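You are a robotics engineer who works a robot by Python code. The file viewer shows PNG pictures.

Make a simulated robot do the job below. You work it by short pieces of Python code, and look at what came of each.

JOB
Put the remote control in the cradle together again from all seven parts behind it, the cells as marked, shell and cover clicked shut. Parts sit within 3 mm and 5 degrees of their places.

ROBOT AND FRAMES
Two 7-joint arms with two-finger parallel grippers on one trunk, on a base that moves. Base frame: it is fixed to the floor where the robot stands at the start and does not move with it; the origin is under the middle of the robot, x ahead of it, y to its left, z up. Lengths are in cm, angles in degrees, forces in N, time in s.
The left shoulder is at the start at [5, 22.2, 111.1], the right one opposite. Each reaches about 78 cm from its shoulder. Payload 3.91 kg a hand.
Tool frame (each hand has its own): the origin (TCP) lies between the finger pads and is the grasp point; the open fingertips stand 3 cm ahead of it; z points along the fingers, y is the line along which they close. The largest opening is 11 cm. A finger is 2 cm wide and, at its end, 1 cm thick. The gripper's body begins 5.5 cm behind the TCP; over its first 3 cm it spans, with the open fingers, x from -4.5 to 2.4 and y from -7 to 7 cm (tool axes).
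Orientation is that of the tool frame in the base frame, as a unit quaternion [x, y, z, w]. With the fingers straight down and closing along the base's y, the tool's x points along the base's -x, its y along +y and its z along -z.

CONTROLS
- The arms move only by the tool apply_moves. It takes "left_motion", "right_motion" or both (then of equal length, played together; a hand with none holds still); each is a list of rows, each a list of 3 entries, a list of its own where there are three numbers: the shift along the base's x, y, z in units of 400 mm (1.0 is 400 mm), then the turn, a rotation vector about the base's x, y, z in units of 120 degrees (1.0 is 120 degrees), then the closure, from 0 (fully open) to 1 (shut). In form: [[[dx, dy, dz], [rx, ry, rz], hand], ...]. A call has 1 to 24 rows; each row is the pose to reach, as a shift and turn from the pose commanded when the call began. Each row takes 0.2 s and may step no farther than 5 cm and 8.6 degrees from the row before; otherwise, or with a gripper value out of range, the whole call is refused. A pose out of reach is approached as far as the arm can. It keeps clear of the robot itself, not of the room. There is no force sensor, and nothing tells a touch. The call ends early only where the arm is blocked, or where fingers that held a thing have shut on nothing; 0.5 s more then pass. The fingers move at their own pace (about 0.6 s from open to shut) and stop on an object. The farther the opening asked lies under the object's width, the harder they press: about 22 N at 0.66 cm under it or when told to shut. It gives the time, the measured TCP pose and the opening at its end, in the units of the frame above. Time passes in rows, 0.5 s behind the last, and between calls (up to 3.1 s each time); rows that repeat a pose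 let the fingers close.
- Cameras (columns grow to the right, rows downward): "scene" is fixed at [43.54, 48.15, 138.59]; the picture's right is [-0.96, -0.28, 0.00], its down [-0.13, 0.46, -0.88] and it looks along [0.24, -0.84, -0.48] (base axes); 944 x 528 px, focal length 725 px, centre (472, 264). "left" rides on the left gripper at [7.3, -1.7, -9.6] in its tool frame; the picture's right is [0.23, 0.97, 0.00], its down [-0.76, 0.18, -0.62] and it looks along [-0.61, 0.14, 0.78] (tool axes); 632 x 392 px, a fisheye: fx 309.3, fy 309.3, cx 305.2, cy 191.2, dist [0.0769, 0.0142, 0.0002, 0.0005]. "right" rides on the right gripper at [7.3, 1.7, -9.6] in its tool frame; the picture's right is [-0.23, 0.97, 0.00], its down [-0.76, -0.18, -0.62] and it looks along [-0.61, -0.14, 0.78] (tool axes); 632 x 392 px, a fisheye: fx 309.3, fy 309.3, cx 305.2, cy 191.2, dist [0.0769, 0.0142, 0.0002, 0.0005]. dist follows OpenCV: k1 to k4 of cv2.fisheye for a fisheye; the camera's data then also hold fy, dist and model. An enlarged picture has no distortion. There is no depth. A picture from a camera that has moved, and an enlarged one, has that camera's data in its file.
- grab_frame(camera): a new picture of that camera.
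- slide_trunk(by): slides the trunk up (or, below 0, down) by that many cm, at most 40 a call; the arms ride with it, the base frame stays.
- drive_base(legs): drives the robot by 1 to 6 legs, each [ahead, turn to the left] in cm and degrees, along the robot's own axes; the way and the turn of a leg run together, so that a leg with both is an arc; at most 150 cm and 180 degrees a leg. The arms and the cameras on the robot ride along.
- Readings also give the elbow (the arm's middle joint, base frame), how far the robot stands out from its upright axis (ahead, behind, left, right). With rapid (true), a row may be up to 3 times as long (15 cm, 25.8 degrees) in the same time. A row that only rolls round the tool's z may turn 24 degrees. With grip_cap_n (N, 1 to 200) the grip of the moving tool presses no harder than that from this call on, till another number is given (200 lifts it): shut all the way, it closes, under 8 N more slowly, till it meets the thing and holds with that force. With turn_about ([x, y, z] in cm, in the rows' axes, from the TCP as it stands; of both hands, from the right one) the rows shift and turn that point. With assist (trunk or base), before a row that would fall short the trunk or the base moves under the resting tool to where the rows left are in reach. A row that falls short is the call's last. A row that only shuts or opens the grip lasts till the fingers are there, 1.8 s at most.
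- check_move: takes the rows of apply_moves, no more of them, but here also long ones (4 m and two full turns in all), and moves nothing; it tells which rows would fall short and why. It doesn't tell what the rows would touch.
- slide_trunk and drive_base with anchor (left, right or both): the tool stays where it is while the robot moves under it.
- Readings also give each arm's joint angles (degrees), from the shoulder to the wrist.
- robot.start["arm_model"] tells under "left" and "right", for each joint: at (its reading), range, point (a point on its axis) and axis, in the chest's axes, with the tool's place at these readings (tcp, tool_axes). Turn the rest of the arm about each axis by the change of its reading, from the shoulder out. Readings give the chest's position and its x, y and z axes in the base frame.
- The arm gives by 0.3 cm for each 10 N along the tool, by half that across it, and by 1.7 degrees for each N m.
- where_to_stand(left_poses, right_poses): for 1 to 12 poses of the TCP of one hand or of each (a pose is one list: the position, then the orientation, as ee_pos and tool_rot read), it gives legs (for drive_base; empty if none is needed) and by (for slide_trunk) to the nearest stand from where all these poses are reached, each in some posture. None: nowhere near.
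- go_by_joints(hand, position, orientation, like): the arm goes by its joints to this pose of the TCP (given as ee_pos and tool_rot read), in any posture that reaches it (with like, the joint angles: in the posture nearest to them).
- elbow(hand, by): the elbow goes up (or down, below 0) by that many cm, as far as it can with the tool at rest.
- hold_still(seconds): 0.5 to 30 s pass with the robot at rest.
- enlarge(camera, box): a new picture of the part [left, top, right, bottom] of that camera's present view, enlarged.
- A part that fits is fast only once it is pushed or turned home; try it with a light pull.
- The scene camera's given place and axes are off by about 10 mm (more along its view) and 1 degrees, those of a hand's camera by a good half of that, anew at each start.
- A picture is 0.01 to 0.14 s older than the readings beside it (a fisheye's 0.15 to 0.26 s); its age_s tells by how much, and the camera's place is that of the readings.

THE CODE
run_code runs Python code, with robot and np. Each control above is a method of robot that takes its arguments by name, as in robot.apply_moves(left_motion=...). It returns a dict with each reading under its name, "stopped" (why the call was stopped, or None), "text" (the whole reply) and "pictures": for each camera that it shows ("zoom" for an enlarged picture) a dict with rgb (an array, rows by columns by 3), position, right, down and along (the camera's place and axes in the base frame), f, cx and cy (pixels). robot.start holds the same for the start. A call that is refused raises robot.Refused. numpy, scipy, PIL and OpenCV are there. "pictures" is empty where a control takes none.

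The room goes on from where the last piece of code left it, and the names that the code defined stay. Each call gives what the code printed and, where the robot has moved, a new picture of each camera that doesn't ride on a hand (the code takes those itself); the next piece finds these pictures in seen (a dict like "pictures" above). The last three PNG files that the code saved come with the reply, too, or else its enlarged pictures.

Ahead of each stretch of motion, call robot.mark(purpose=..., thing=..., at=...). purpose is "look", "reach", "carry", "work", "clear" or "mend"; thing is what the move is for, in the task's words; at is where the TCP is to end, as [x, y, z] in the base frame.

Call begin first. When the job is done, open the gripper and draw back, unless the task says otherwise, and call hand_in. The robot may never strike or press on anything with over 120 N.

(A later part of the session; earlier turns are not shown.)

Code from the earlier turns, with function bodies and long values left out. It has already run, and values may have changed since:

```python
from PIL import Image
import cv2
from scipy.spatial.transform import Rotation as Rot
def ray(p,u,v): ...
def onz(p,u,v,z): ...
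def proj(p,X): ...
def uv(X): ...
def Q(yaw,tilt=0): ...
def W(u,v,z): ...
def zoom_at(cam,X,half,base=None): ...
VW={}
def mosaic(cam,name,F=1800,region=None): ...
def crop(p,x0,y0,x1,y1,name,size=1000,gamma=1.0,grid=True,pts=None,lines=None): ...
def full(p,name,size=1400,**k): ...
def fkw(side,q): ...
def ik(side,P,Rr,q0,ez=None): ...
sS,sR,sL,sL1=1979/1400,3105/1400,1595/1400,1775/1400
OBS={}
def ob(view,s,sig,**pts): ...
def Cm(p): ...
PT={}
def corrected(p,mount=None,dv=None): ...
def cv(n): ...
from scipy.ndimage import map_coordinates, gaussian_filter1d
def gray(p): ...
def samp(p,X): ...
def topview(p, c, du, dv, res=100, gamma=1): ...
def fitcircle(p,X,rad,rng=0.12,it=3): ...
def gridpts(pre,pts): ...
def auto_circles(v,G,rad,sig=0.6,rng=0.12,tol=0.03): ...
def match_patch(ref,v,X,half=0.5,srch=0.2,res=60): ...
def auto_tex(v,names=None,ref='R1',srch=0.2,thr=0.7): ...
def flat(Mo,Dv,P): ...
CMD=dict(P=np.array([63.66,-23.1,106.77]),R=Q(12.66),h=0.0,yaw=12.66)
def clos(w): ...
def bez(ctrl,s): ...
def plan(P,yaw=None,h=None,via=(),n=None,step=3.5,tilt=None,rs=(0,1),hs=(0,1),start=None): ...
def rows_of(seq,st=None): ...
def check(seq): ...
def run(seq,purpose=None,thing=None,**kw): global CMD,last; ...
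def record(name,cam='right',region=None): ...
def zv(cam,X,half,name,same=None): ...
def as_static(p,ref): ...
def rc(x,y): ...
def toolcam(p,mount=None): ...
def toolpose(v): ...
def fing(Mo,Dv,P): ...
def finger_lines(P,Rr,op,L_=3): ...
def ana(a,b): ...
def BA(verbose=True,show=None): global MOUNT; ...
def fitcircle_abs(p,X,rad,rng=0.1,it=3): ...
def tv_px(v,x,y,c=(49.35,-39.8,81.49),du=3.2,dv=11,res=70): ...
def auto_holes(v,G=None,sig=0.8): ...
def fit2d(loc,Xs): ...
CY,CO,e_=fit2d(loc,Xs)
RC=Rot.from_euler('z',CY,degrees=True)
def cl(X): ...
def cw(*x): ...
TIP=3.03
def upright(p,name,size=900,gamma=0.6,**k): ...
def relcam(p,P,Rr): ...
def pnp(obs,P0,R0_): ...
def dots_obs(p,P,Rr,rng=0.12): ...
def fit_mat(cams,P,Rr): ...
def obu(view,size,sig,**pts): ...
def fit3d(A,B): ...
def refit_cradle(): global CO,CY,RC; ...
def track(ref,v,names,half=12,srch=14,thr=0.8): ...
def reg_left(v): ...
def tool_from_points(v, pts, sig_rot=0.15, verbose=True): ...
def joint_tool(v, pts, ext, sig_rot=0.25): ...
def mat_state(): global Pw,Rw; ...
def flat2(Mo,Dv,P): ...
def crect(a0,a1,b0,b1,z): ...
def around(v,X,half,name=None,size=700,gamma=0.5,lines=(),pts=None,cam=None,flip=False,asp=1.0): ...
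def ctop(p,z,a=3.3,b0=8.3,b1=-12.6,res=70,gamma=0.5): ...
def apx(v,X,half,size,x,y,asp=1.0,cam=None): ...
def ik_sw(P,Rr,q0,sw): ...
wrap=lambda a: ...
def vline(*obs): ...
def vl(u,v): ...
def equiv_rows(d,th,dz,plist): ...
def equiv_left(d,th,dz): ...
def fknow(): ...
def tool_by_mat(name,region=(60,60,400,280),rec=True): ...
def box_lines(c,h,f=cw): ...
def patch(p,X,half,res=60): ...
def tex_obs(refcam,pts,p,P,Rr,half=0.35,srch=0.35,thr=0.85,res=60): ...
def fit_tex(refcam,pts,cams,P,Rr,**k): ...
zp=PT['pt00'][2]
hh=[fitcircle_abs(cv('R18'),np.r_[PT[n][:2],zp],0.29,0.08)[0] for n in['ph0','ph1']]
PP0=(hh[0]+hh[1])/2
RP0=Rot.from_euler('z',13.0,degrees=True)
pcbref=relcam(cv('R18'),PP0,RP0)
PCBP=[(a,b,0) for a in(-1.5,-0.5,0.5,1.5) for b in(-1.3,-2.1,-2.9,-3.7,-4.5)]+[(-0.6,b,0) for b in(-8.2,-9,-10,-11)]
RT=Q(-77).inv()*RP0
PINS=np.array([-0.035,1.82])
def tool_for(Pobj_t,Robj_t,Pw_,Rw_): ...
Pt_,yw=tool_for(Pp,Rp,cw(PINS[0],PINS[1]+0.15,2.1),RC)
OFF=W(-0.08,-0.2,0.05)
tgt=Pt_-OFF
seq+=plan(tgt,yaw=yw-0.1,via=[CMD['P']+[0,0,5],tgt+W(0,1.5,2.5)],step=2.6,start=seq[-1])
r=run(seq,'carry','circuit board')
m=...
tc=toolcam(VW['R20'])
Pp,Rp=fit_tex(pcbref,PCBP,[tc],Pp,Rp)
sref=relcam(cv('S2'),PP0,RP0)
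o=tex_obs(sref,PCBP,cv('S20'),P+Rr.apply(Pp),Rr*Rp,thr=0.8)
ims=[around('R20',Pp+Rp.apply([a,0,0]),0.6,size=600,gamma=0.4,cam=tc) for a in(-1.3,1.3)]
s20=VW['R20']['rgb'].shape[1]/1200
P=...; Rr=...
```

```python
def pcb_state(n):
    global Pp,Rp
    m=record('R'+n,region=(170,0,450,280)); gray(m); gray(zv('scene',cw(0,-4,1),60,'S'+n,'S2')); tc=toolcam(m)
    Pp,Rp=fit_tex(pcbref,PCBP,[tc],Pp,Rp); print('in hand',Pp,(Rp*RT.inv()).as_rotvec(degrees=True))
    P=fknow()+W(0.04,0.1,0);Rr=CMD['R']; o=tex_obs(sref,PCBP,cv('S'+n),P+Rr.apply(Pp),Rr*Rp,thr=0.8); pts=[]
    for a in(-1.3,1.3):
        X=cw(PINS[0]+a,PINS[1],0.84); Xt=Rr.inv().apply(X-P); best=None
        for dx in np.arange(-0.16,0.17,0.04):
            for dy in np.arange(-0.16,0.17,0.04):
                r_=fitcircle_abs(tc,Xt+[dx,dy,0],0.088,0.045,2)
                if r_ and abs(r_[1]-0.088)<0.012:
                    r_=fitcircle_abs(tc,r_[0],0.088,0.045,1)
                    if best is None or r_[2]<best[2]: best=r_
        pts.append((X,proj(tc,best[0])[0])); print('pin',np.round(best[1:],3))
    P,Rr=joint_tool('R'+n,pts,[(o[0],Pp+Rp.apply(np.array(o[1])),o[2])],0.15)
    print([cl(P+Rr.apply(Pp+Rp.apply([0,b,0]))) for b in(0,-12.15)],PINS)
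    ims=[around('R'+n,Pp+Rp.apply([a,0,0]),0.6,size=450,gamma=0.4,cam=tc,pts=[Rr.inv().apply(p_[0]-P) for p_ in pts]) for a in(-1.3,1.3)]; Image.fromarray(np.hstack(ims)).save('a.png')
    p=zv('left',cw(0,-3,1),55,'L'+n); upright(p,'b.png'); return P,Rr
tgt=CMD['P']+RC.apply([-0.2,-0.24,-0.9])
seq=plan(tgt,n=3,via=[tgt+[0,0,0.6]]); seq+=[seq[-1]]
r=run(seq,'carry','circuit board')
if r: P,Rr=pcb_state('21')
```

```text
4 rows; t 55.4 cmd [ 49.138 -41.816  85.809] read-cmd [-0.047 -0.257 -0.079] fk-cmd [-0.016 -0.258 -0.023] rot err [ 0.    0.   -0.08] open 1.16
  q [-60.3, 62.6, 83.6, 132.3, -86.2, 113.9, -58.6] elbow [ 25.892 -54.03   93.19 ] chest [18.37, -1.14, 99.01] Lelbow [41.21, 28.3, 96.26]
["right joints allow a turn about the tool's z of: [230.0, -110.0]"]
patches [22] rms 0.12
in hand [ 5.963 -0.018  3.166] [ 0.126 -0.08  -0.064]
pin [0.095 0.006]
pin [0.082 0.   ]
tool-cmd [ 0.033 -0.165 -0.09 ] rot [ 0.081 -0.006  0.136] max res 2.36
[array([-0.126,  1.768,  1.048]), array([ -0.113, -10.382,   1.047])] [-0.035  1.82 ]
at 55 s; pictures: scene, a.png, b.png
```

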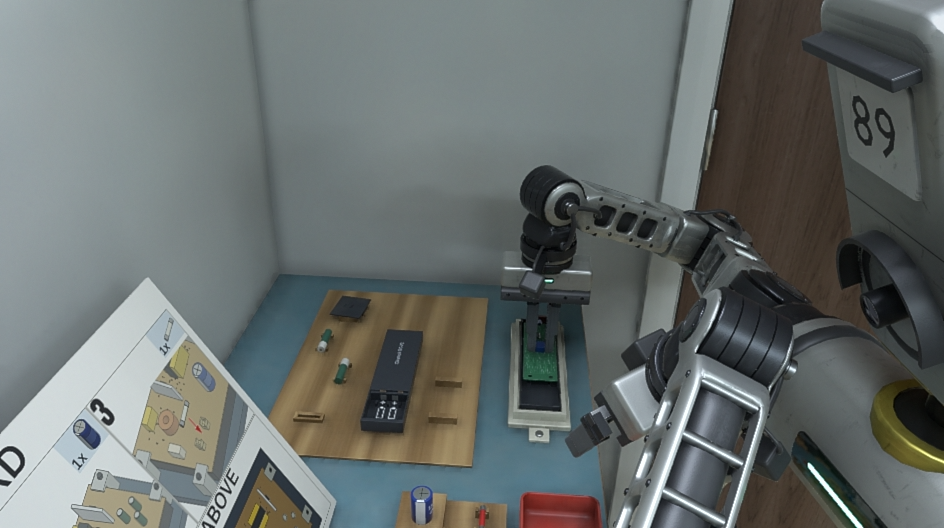

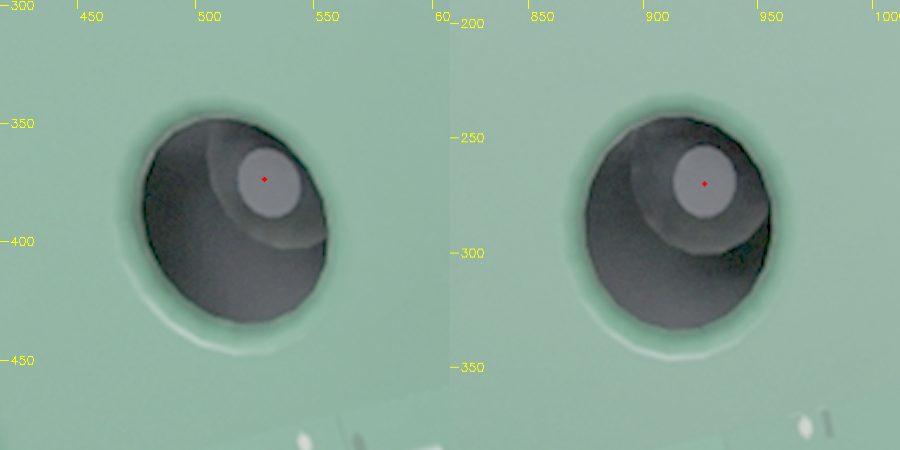

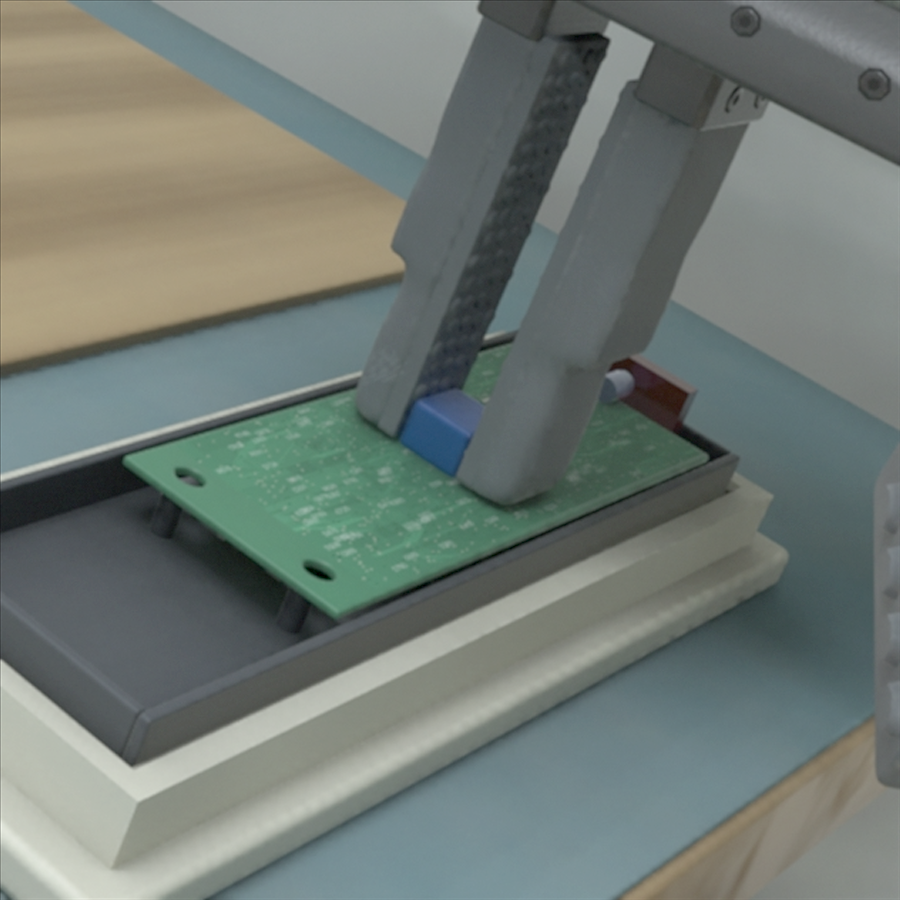

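```python
tgt=CMD['P']+RC.apply([0.085,0.06,-0.70])
seq=plan(tgt,n=4,via=[tgt+[0,0,0.7],tgt+[0,0,0.65]]); seq+=[seq[-1]]
r=run(seq,'carry','circuit board')
if r: P,Rr=pcb_state('22')
```

```text
5 rows; t 56.5 cmd [ 49.222 -41.755  85.109] read-cmd [-0.052 -0.141  0.101] fk-cmd [-0.088 -0.323  0.132] rot err [ 0.161  0.018 -0.08 ] open 1.16
  q [-60.5, 62.1, 82.6, 132.5, -87.1, 113.0, -59.0] elbow [ 25.598 -54.017  92.62 ] chest [18.37, -1.14, 99.01] Lelbow [41.21, 28.3, 96.26]
["right joints allow a turn about the tool's z of: [230.0, -110.0]"]
patches [22] rms 0.13
in hand [ 5.962 -0.019  3.171] [ 0.17  -0.106 -0.057]
pin [0.082 0.   ]
Traceback (most recent call last):
  File "code70", line 5, in <module>
    if r: P,Rr=pcb_state('22')
               ~~~~~~~~~^^^^^^
  File "code69", line 14, in pcb_state
    if best is None or r_[2]<best[2]: best=r_
                       ~~^^^
TypeError: 'NoneType' object is not subscriptable
at 57 s; pictures: scene, 640_zoom.png, 641_zoom.png, 643_zoom.png
```

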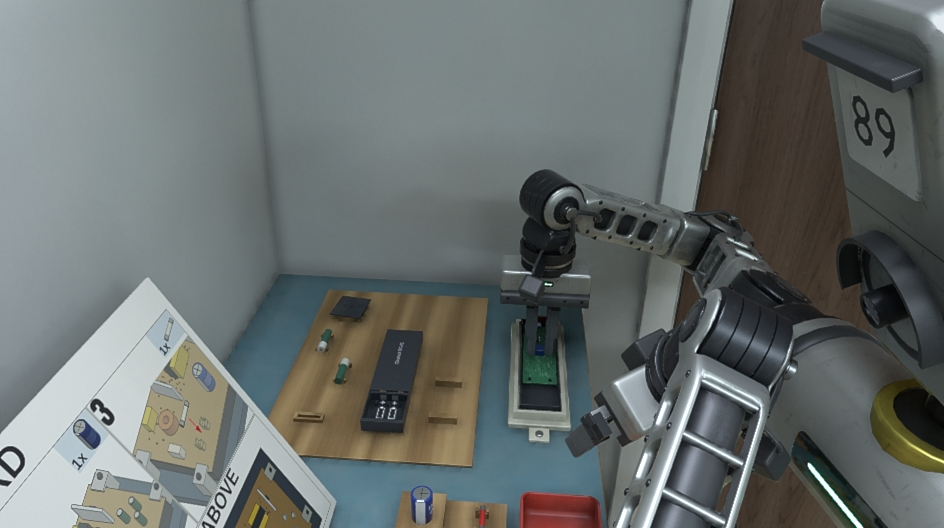

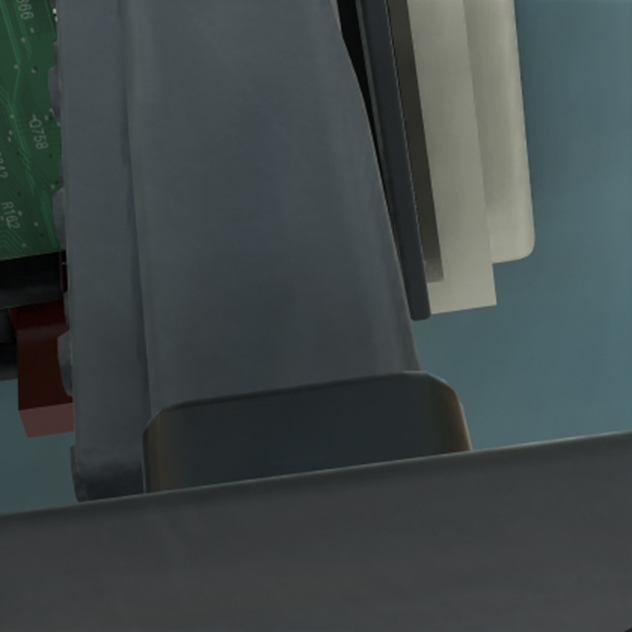

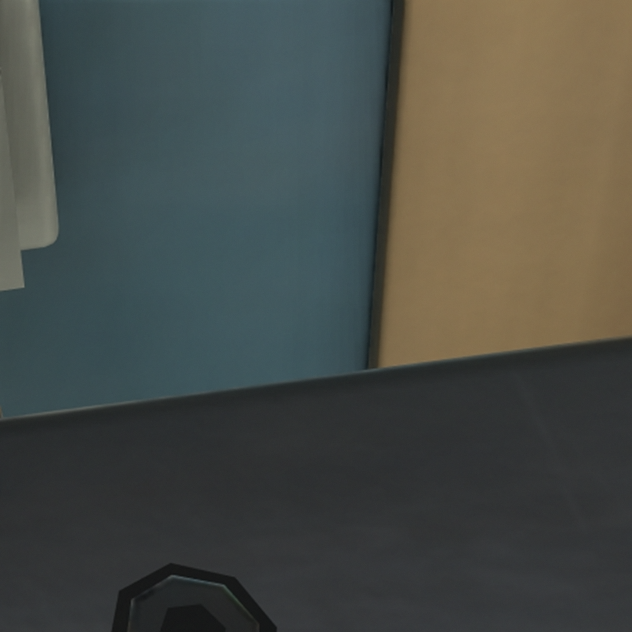

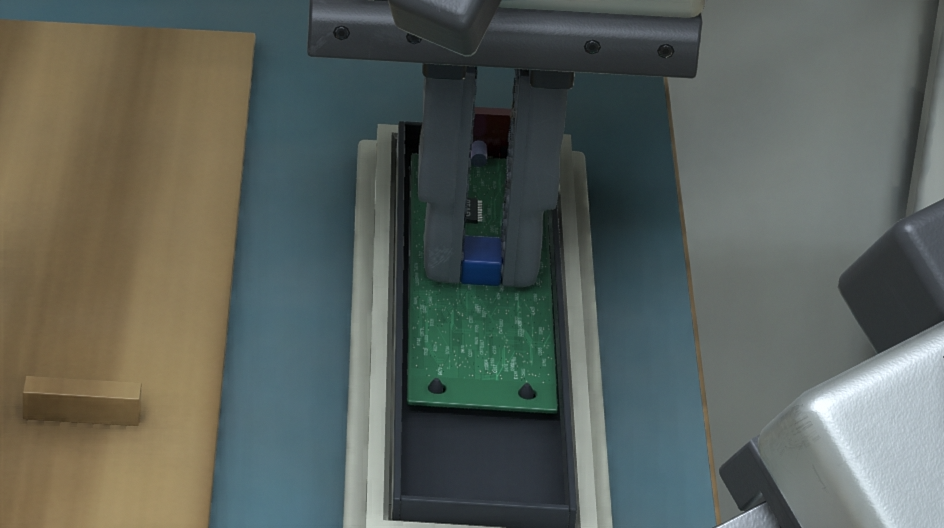

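```python
tc=toolcam(VW['R22'])
ims=[around('R22',Pp+Rp.apply([a,0,0]),0.6,size=450,gamma=0.4,cam=tc) for a in(-1.3,1.3)]; Image.fromarray(np.hstack(ims)).save('a.png')
p=zv('left',cw(0,-3,1),55,'L22'); upright(p,'b.png')
o=tex_obs(sref,PCBP,cv('S22'),cw(-0.1,1.8,0.45),RC,thr=0.8)
for z in(0.36,0.45,0.55):
    d=np.array([cl(onz(cv('S22'),*px,CO[2]+z))-X for X,px in zip(o[1],o[2])]); print(z,d.mean(0))
```

```text
0.36 [-0.094  1.56   0.36 ]
0.45 [-0.086  1.682  0.45 ]
0.55 [-0.078  1.817  0.55 ]
at 57 s; pictures: a.png, b.png
```

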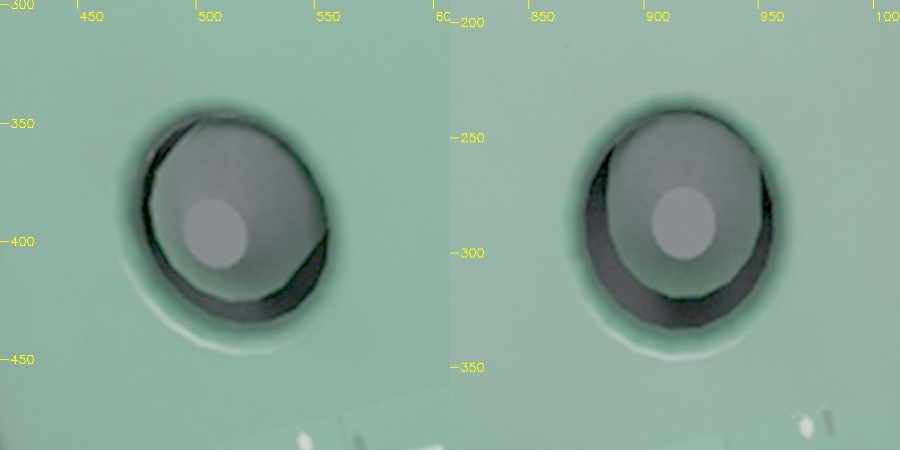

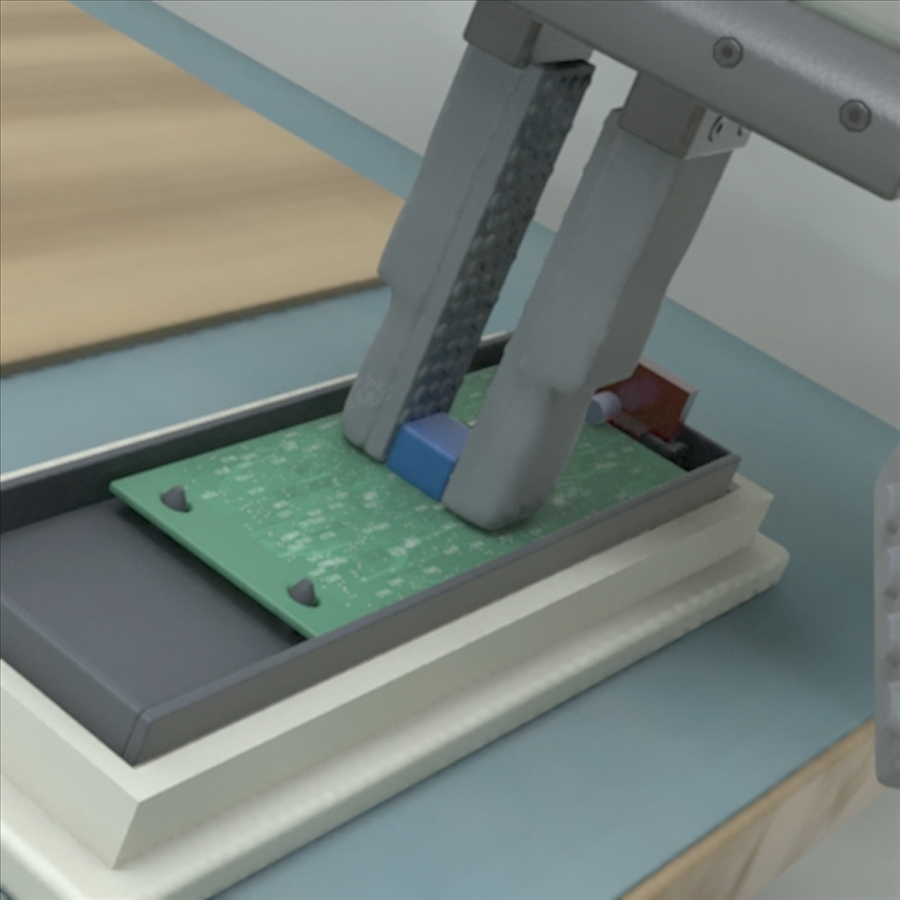

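```python
tgt=CMD['P']+RC.apply([0.04,0.06,-0.17])
seq=plan(tgt,n=1); seq+=[seq[-1],dict(seq[-1],h=clos(2.0))]
r=run(seq,'carry','circuit board')
p=zv('left',cw(0,-3,1),55,'L23'); upright(p,'b.png'); gray(zv('scene',cw(0,-4,1),60,'S23','S2'))
o=tex_obs(sref,PCBP,cv('S23'),cw(-0.1,1.8,0.4),RC,thr=0.8)
for z in(0.36,0.45):
    d=np.array([cl(onz(cv('S23'),*px,CO[2]+z))-X for X,px in zip(o[1],o[2])]); print(z,d.mean(0))
print(uv(PT['tx0']),uv(PT['pl0']),uv(PT['pl1']),uv(PT['bsC']))
zt=PT['tx0'][2]
ims=[topview(cv(v),(67.6,-35.2,zt),3.2,10.5,70,0.5) for v in['R1','R18','S2']]; Image.fromarray(np.vstack(ims)).save('a.png')
m=mosaic('left','L23b',region=(300,150,430,215)); upright(m,'c.png',1400,0.5);
```

```text
3 rows; t 57.4 cmd [ 49.262 -41.694  84.939] read-cmd [ 0.042 -0.292  0.011] fk-cmd [-0.142 -0.228  0.018] rot err [ 0.    0.   -0.08] open 2.06
  q [-60.6, 62.0, 82.0, 132.8, -87.4, 112.5, -58.9] elbow [ 25.598 -54.017  92.62 ] chest [18.37, -1.14, 99.01] Lelbow [41.21, 28.3, 96.26]
["right joints allow a turn about the tool's z of: [230.0, -110.0]"]
0.36 [-0.085  1.891  0.36 ]
0.45 [-0.078  2.014  0.45 ]
[ 67.7   -41.071  82.378] [ 66.876 -30.898  80.989] [ 68.33  -30.905  80.993] [ 69.917 -25.857  82.336]
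at 57 s; pictures: scene, b.png, a.png, c.png
```

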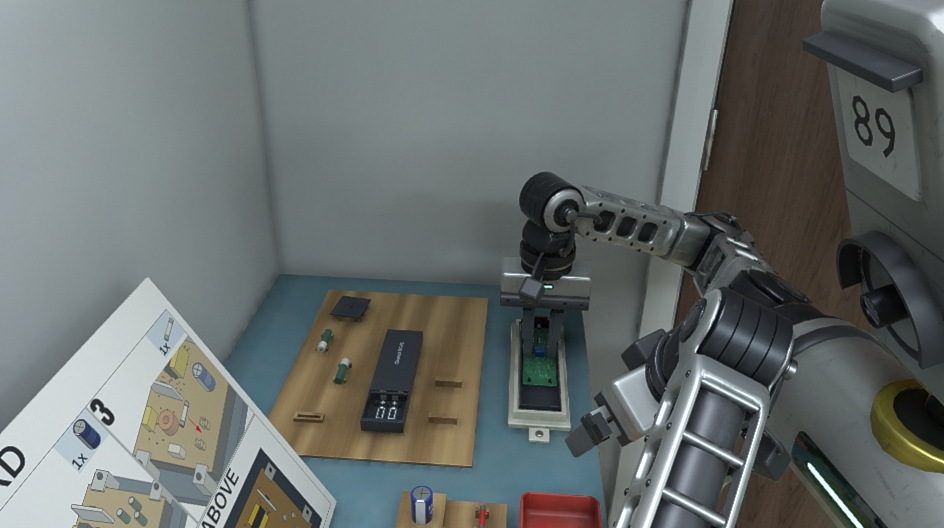

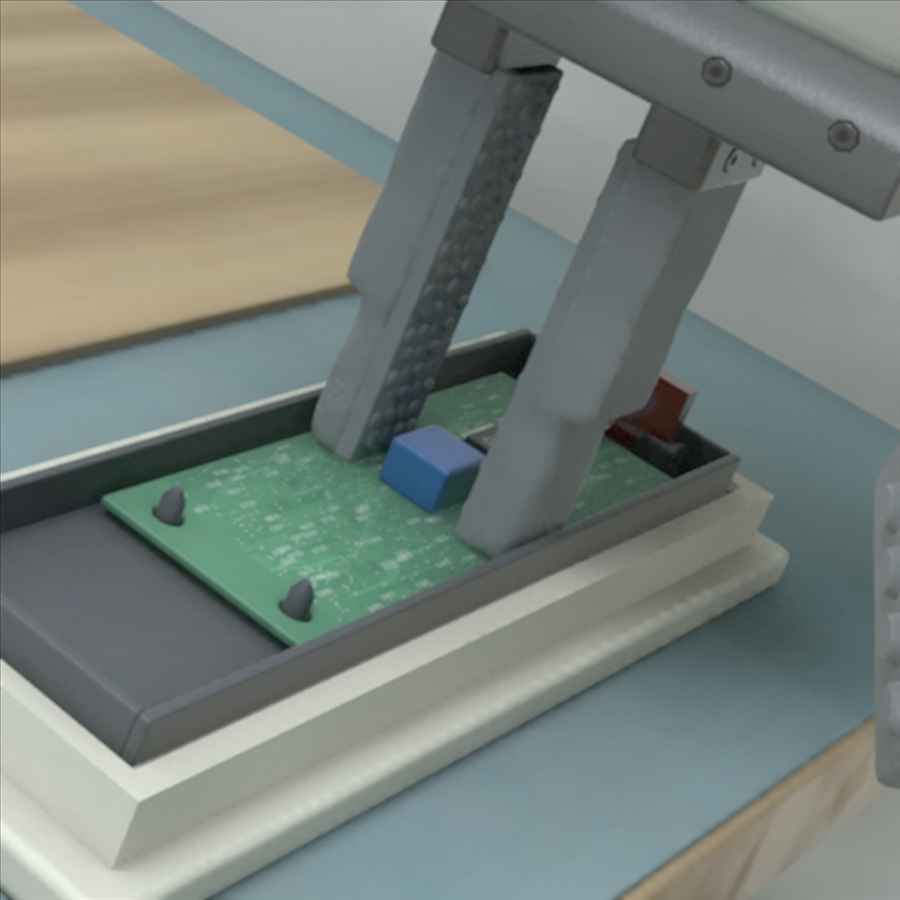

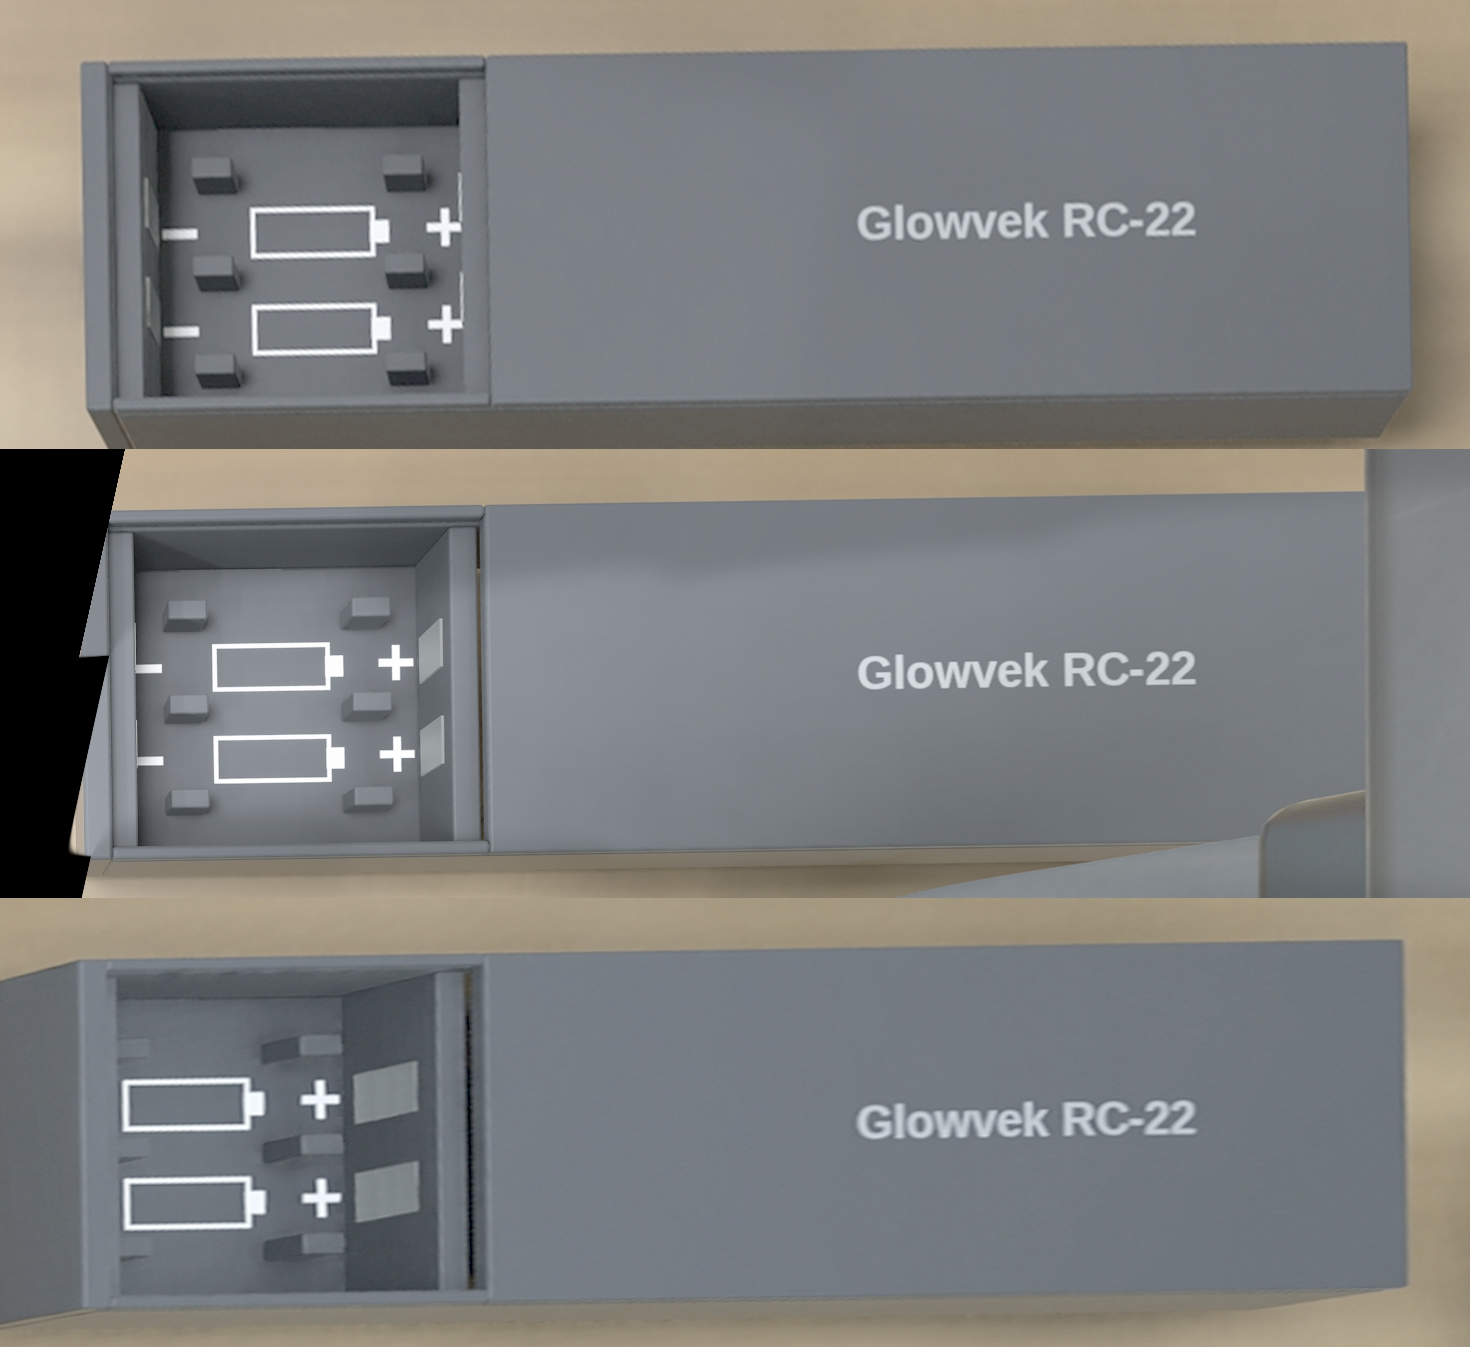

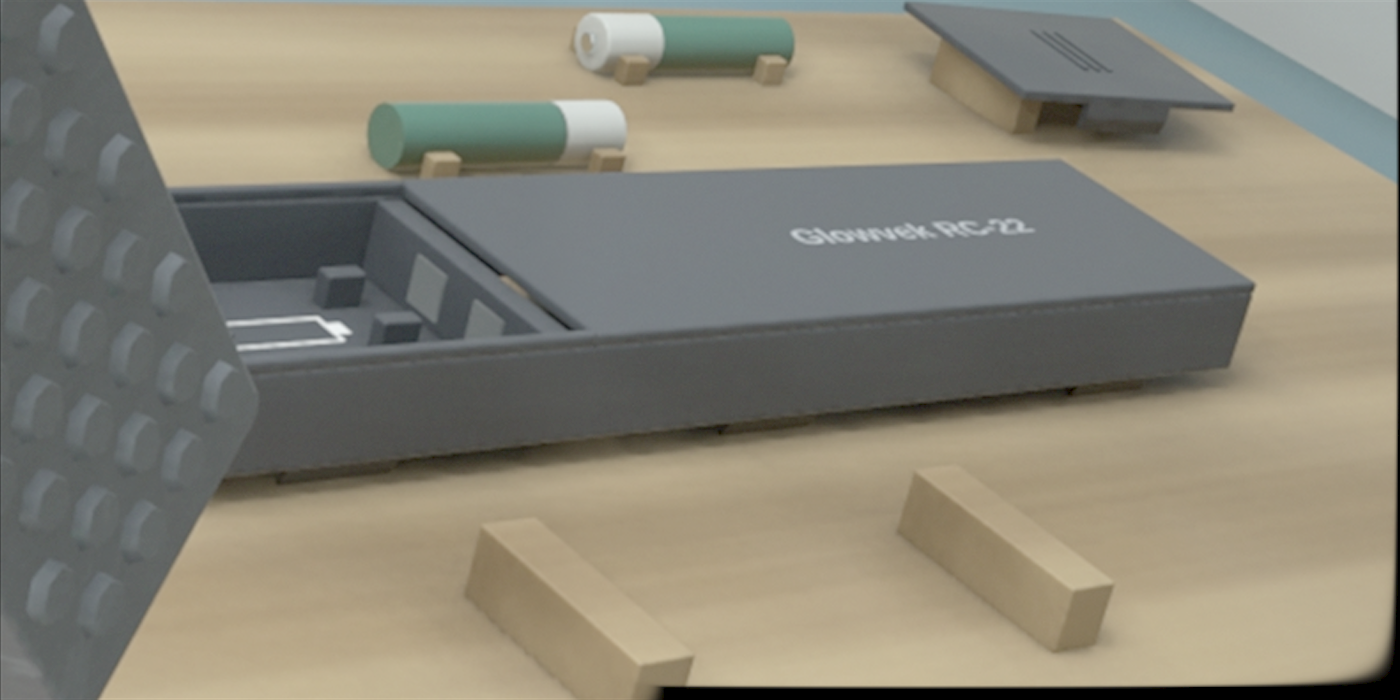

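```python
PS0=W(67.57,-35.36,zt); RS0=Rot.from_euler('z',13.18,degrees=True)
OFF=W(-0.05,-0.15,0.03)
tgt=PS0+RS0.apply([0,0.5,TIP+1.5])-OFF
seq=[dict(CMD,P=CMD['P']+[0,0,0.8])]
seq+=plan(tgt,yaw=13.18-90,h=clos(6.6),via=[CMD['P']+[0,0,6],tgt+[0,0,3.5]],step=3.5,hs=(0.25,0.7),start=seq[-1])
r=run(seq,'reach','back shell')
if r:
    last=robot.hold_still(seconds=0.5)
    m=record('R24',region=(170,0,520,280)); full(m,'a.png',1300,gamma=0.6)
    p=zv('left',cw(0,-3,1),55,'L24'); upright(p,'b.png'); m=mosaic('scene','S24',region=(495,305,590,450)); m['same']='S2'; full(m,'c.png',1100,gamma=0.6)
```

```text
9 rows; t 59.7 cmd [ 67.613 -34.71   86.878] read-cmd [-0.297 -0.189 -0.138] fk-cmd [-0.234 -0.244 -0.154] rot err [-0.124 -0.341 -0.106] open 6.54
  q [-47.9, 104.3, 53.0, 100.3, -80.1, 92.1, -54.0] elbow [ 43.11  -50.925 104.29 ] chest [18.38, -1.05, 99.14] Lelbow [41.44, 28.11, 96.15]
["right joints allow a turn about the tool's z of: [220.0, -110.0]"]
at 60 s; pictures: scene, a.png, b.png, c.png
```

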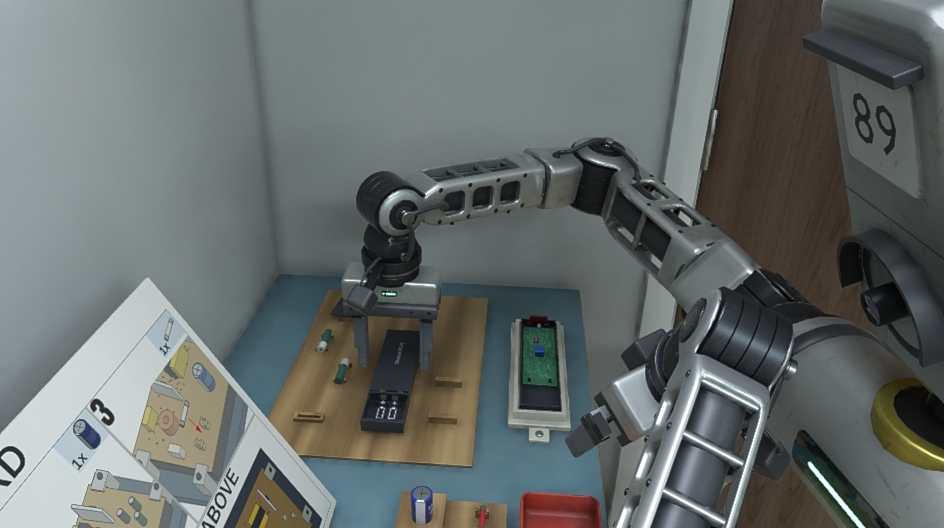

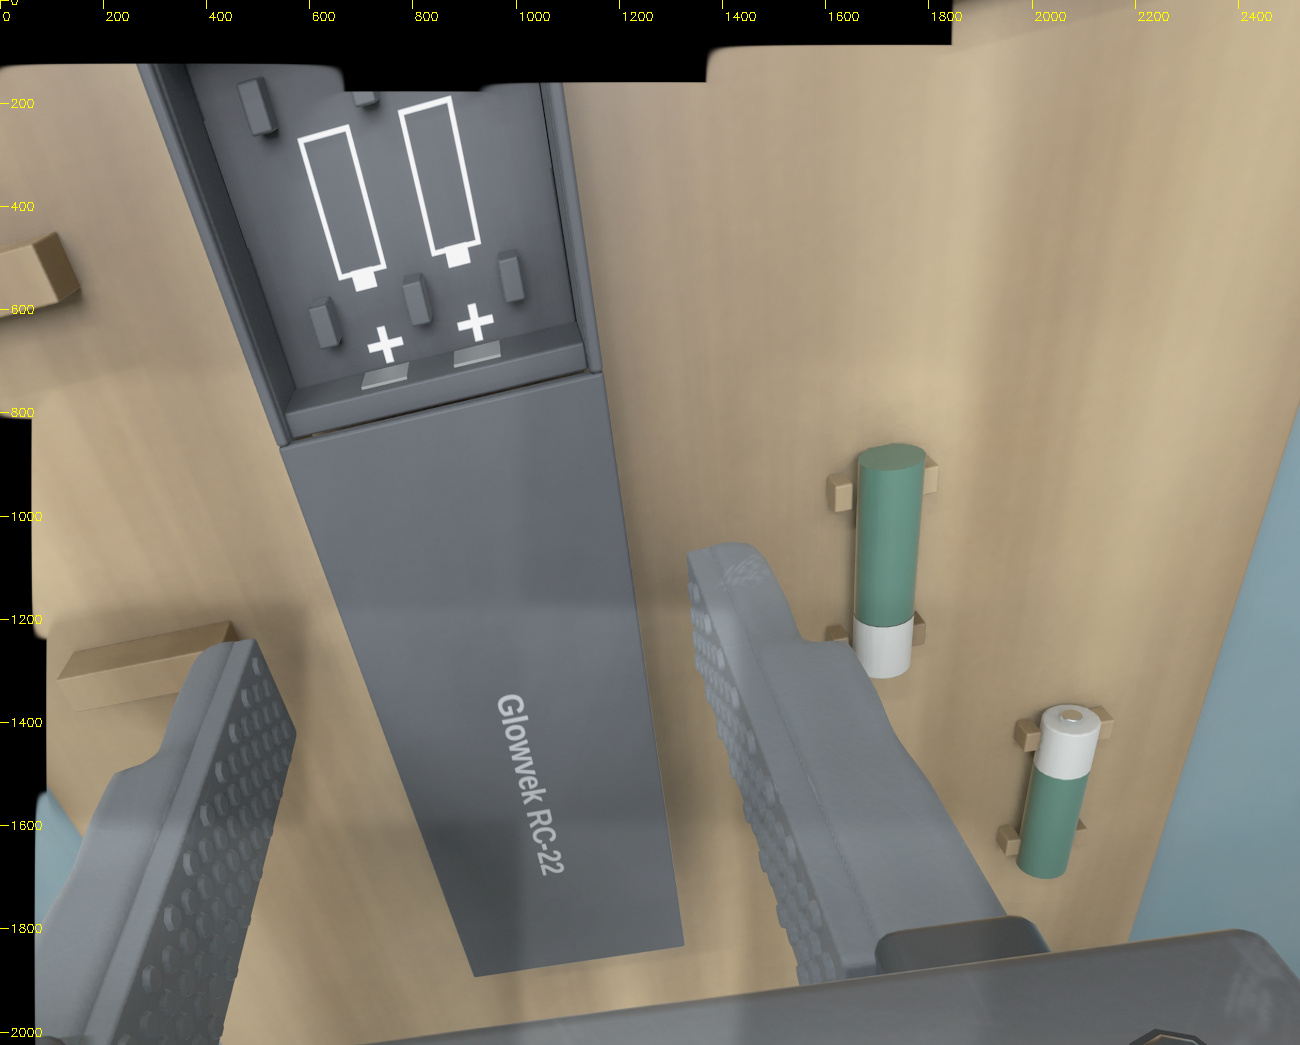

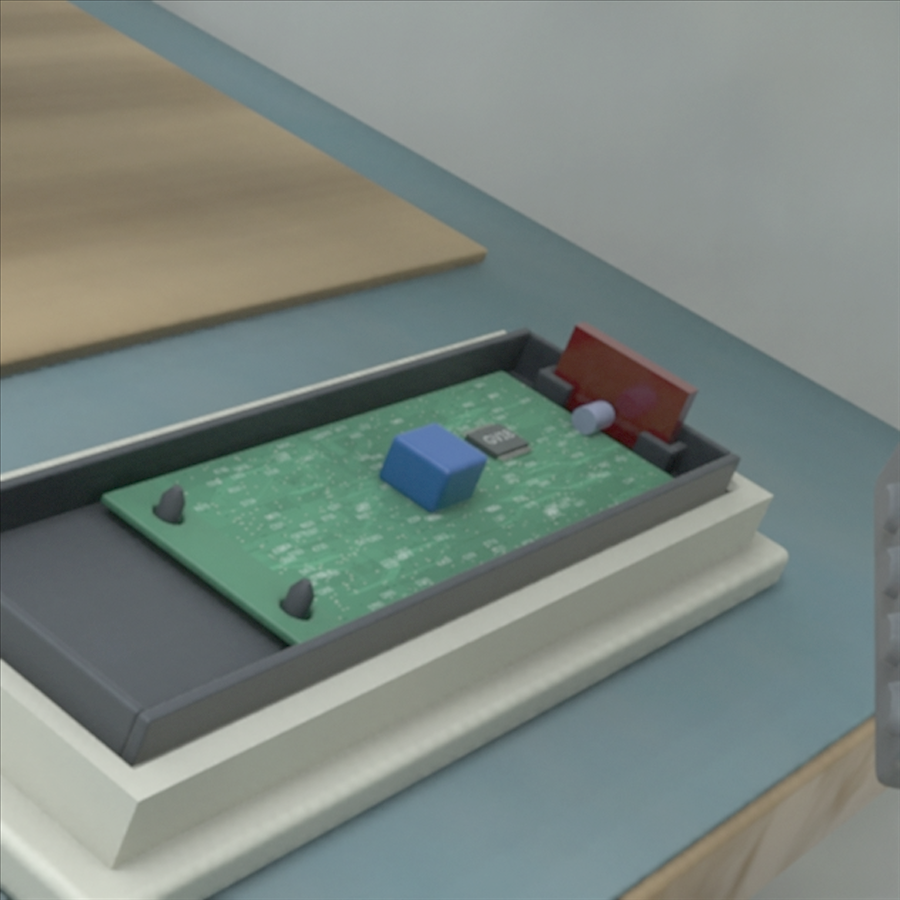

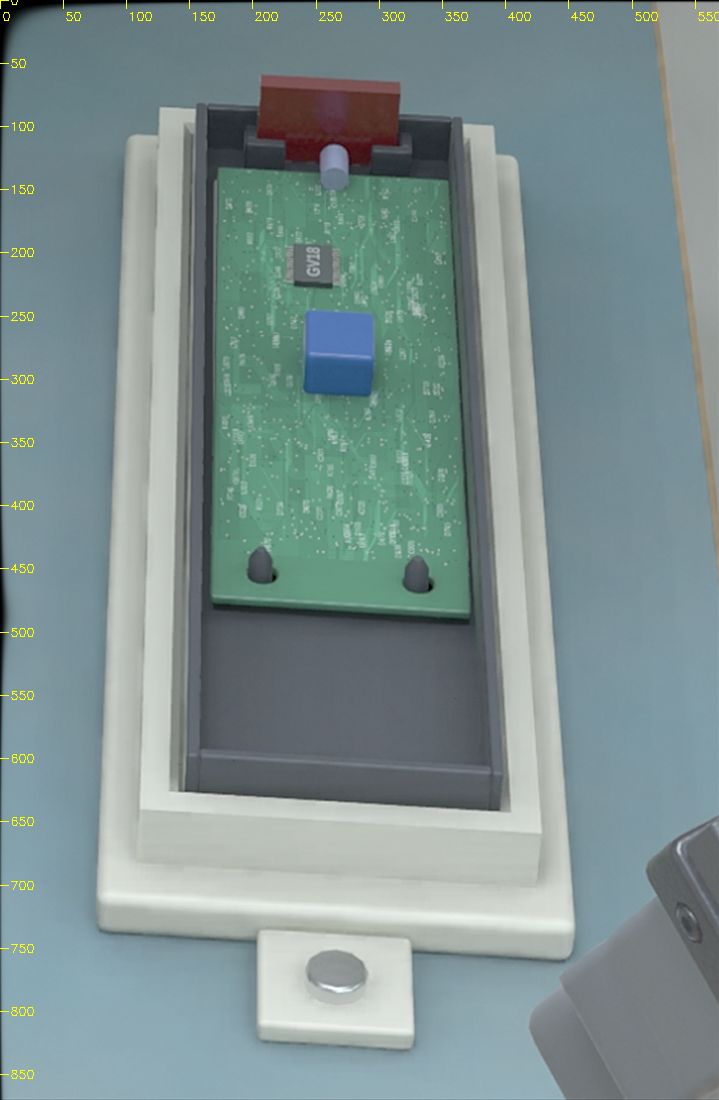

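```python
s24=VW['R24']['rgb'].shape[1]/1300
ob('R24',s24,2,pl0=(385.5,344.5),pl1=(475.5,322),bsA=(474.5,976.5),bsB=(684.5,945))
for v,d in dict(R1=dict(bsA=(1411,391),bsB=(1407,43)),S2=dict(bsA=(1407,1286-898),bsB=(1403,940-898))).items():
    for n,(x,y) in d.items(): OBS[(v,n)]=tv_px(v,x,y,(67.6,-35.2,zt),3.2,10.5)+(2,)
BA(False); auto_tex('R24',['tx0','tx1','pl0','pl1']); BA(show=['R24']); refit_cradle(); zt=PT['tx0'][2]
far=(PT['bsA']+PT['bsB'])/2; pl=(PT['pl0']+PT['pl1'])/2; print(uv(far),uv(pl),np.linalg.norm(PT['bsA']-PT['bsB']))
def edge_scan(p,A,B,nrm,rng=0.15,n=25,sign=0):
    ts=np.linspace(0,1,n); ds=np.linspace(-rng,rng,61); X=A+(B-A)*ts[:,None]; I=samp(p,X[:,None]+ds[None,:,None]*nrm)
    G=gaussian_filter1d(I.mean(0),2,order=1,mode='nearest'); G=abs(G) if sign==0 else sign*G; return ds[G.argmax()]
gray(VW['R24']); q=relcam(cv('R24'),np.r_[PS0[:2],zt-0.03],RS0); X_=np.array([1.,0,0]);Y_=np.array([0,1.,0])
E=[]
for b in(3,0,-4,-8.5):
    e=[s_*2.5+edge_scan(q,np.array([s_*2.5,b-0.4,0]),np.array([s_*2.5,b+0.4,0]),X_) for s_ in(-1,1)]; print(b,np.round(e,3),round(np.mean(e),3)); E.append((b,np.mean(e)))
eb=-9.5+edge_scan(q,np.array([-2,-9.5,0]),np.array([2,-9.5,0]),Y_); print('far end',eb)
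k_,c_=np.polyfit(*np.array(E).T,1); PS0=np.r_[PS0[:2],zt]+RS0.apply([c_,eb+9.49,0]); RS0=Rot.from_euler('z',13.18-np.degrees(k_),degrees=True); print(uv(PS0),13.18-np.degrees(k_))
sl=lambda X: RS0.inv().apply(X-PS0)
print('pl',sl(PT['pl0']),sl(PT['pl1']),'near corner',sl(PT['bsC']))
P,Rr=toolpose('R24'); print('off',uv(P-CMD['P']),'shell in tool',Rr.inv().apply(PS0-P),(Rr.inv()*RS0*RT.inv()).as_rotvec(degrees=True))
o,d=ray(cv('S2'),388*sS,638*sS); o=sl(o); d=RS0.inv().apply(d); print('wall foot',o+d*(9.5-o[1])/d[1])
fs=box_lines([-0.03,-2.2,0.59],[2.5,9.5,0.29])
full(VW['S24'],'a.png',1400,gamma=0.6,lines=[proj(cv('S24'),l) for l in fs]);
```

```text
R24 [('tx0', 0.99), ('tx1', 0.99), ('pl0', 0.98), ('pl1', 0.97)]
R24 6 med px 0.17 max 0.8 bsA dv [-0.025  0.074  0.125 -0.001  0.004  0.009]
scene [-0.137 -0.069 -0.242 -0.18  -0.203 -1.332] sd [0.142 0.114 0.117 0.074 0.093 0.08 ]
left [-0.068  0.374 -0.02  -0.412 -0.313 -0.124] sd [0.072 0.073 0.07  0.068 0.083 0.07 ]
right [-0.032 -0.519 -0.089  0.467  0.008 -0.307] sd [0.019 0.016 0.026 0.053 0.064 0.063]
cradle 12.962860109967455 [ 49.238 -37.793  81.495] 0.013523145030481576
[ 67.748 -44.876  82.295] [ 67.604 -30.92   80.966] 4.963440709406915
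3 [-2.465  2.51 ] 0.022
0 [-2.46   2.485] 0.012
-4 [-2.45   2.535] 0.042
-8.5 [-2.445  2.52 ] 0.038
far end -9.49
[ 67.594 -35.36   82.358] 13.29363263384603
pl [-0.648  4.454 -1.394] [ 0.806  4.423 -1.39 ] near corner [ 2.471  9.448 -0.045]
off [-0.184 -0.272 -0.107] shell in tool [-0.374  0.128  4.415] [ 0.413  0.067 -0.155]
wall foot [ 2.427  9.5   -1.481]
at 60 s; pictures: a.png
```

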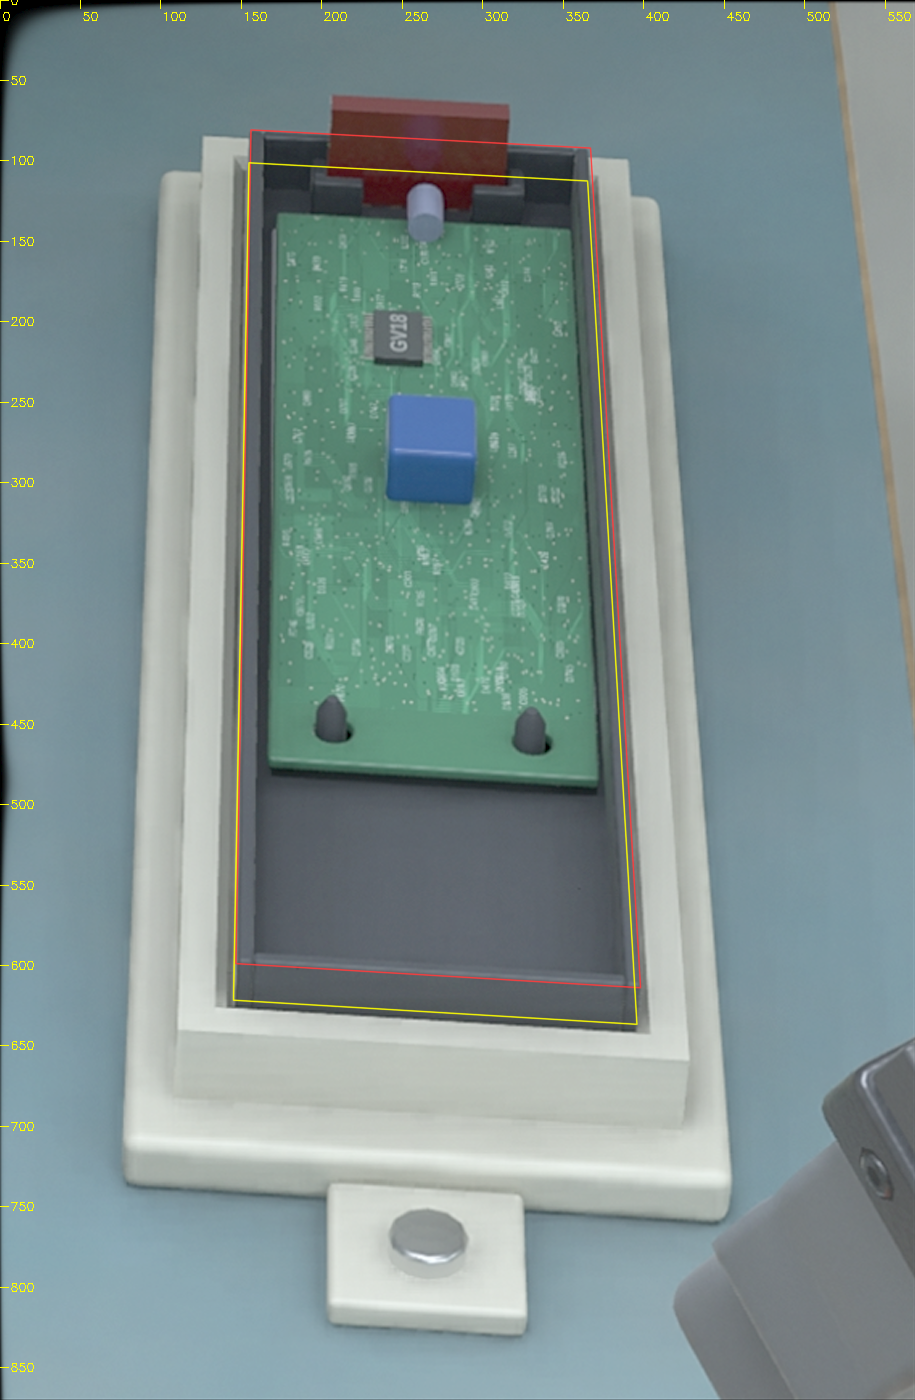

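```python
RS0=Rot.from_euler('z',13.22,degrees=True)
shref=relcam(cv('R24'),PS0,RS0); shrefS=relcam(cv('S2'),PS0,RS0); zf=sl(PT['pl0'])[2]
SHP=[sl(PT['pl0']),sl(PT['pl1'])]+[np.array([a,b,zf]) for a in(-0.72,0.72) for b in(5.45,7.2)]+[np.array([0,b,0]) for b in(-1.9,-2.7,-3.5,-4.3,-5.1,-6.0)]
tgt=CMD['P']+CMD['R'].apply([0.05,0.07,2.5])
seq=plan(tgt,yaw=CMD['yaw']+0.08,h=clos(5.9),via=[tgt+[0,0,1.5]],n=3); seq+=[seq[-1],dict(seq[-1],h=clos(5.2)),dict(seq[-1],h=clos(4.2))]
r=run(seq,'reach','back shell',grip_cap_n=22)
m=record('R25',region=(170,0,450,280)); full(m,'a.png',1000,gamma=0.6); gray(m)
Ps,Rs=fit_tex(shref,SHP,[toolcam(m)],np.array([-0.45,0,1.9]),RT,thr=0.75); print(Ps,(Rs*RT.inv()).as_rotvec(degrees=True))
```

```text
6 rows; t 61.7 cmd [ 67.683 -34.659  84.378] read-cmd [-0.057 -0.042 -0.208] fk-cmd [-0.121 -0.131 -0.278] rot err [ 0.127 -0.393  0.387] open 4.97
  q [-50.3, 104.3, 50.9, 100.9, -81.4, 87.7, -54.1] elbow [ 43.326 -50.502 104.02 ] chest [18.39, -1.05, 99.14] Lelbow [41.44, 28.11, 96.15]
["right joints allow a turn about the tool's z of: [220.0, -110.0]"]
patches [11] rms 0.11
[-0.591  0.     1.819] [0.242 0.071 0.338]
at 62 s; pictures: scene, a.png
```

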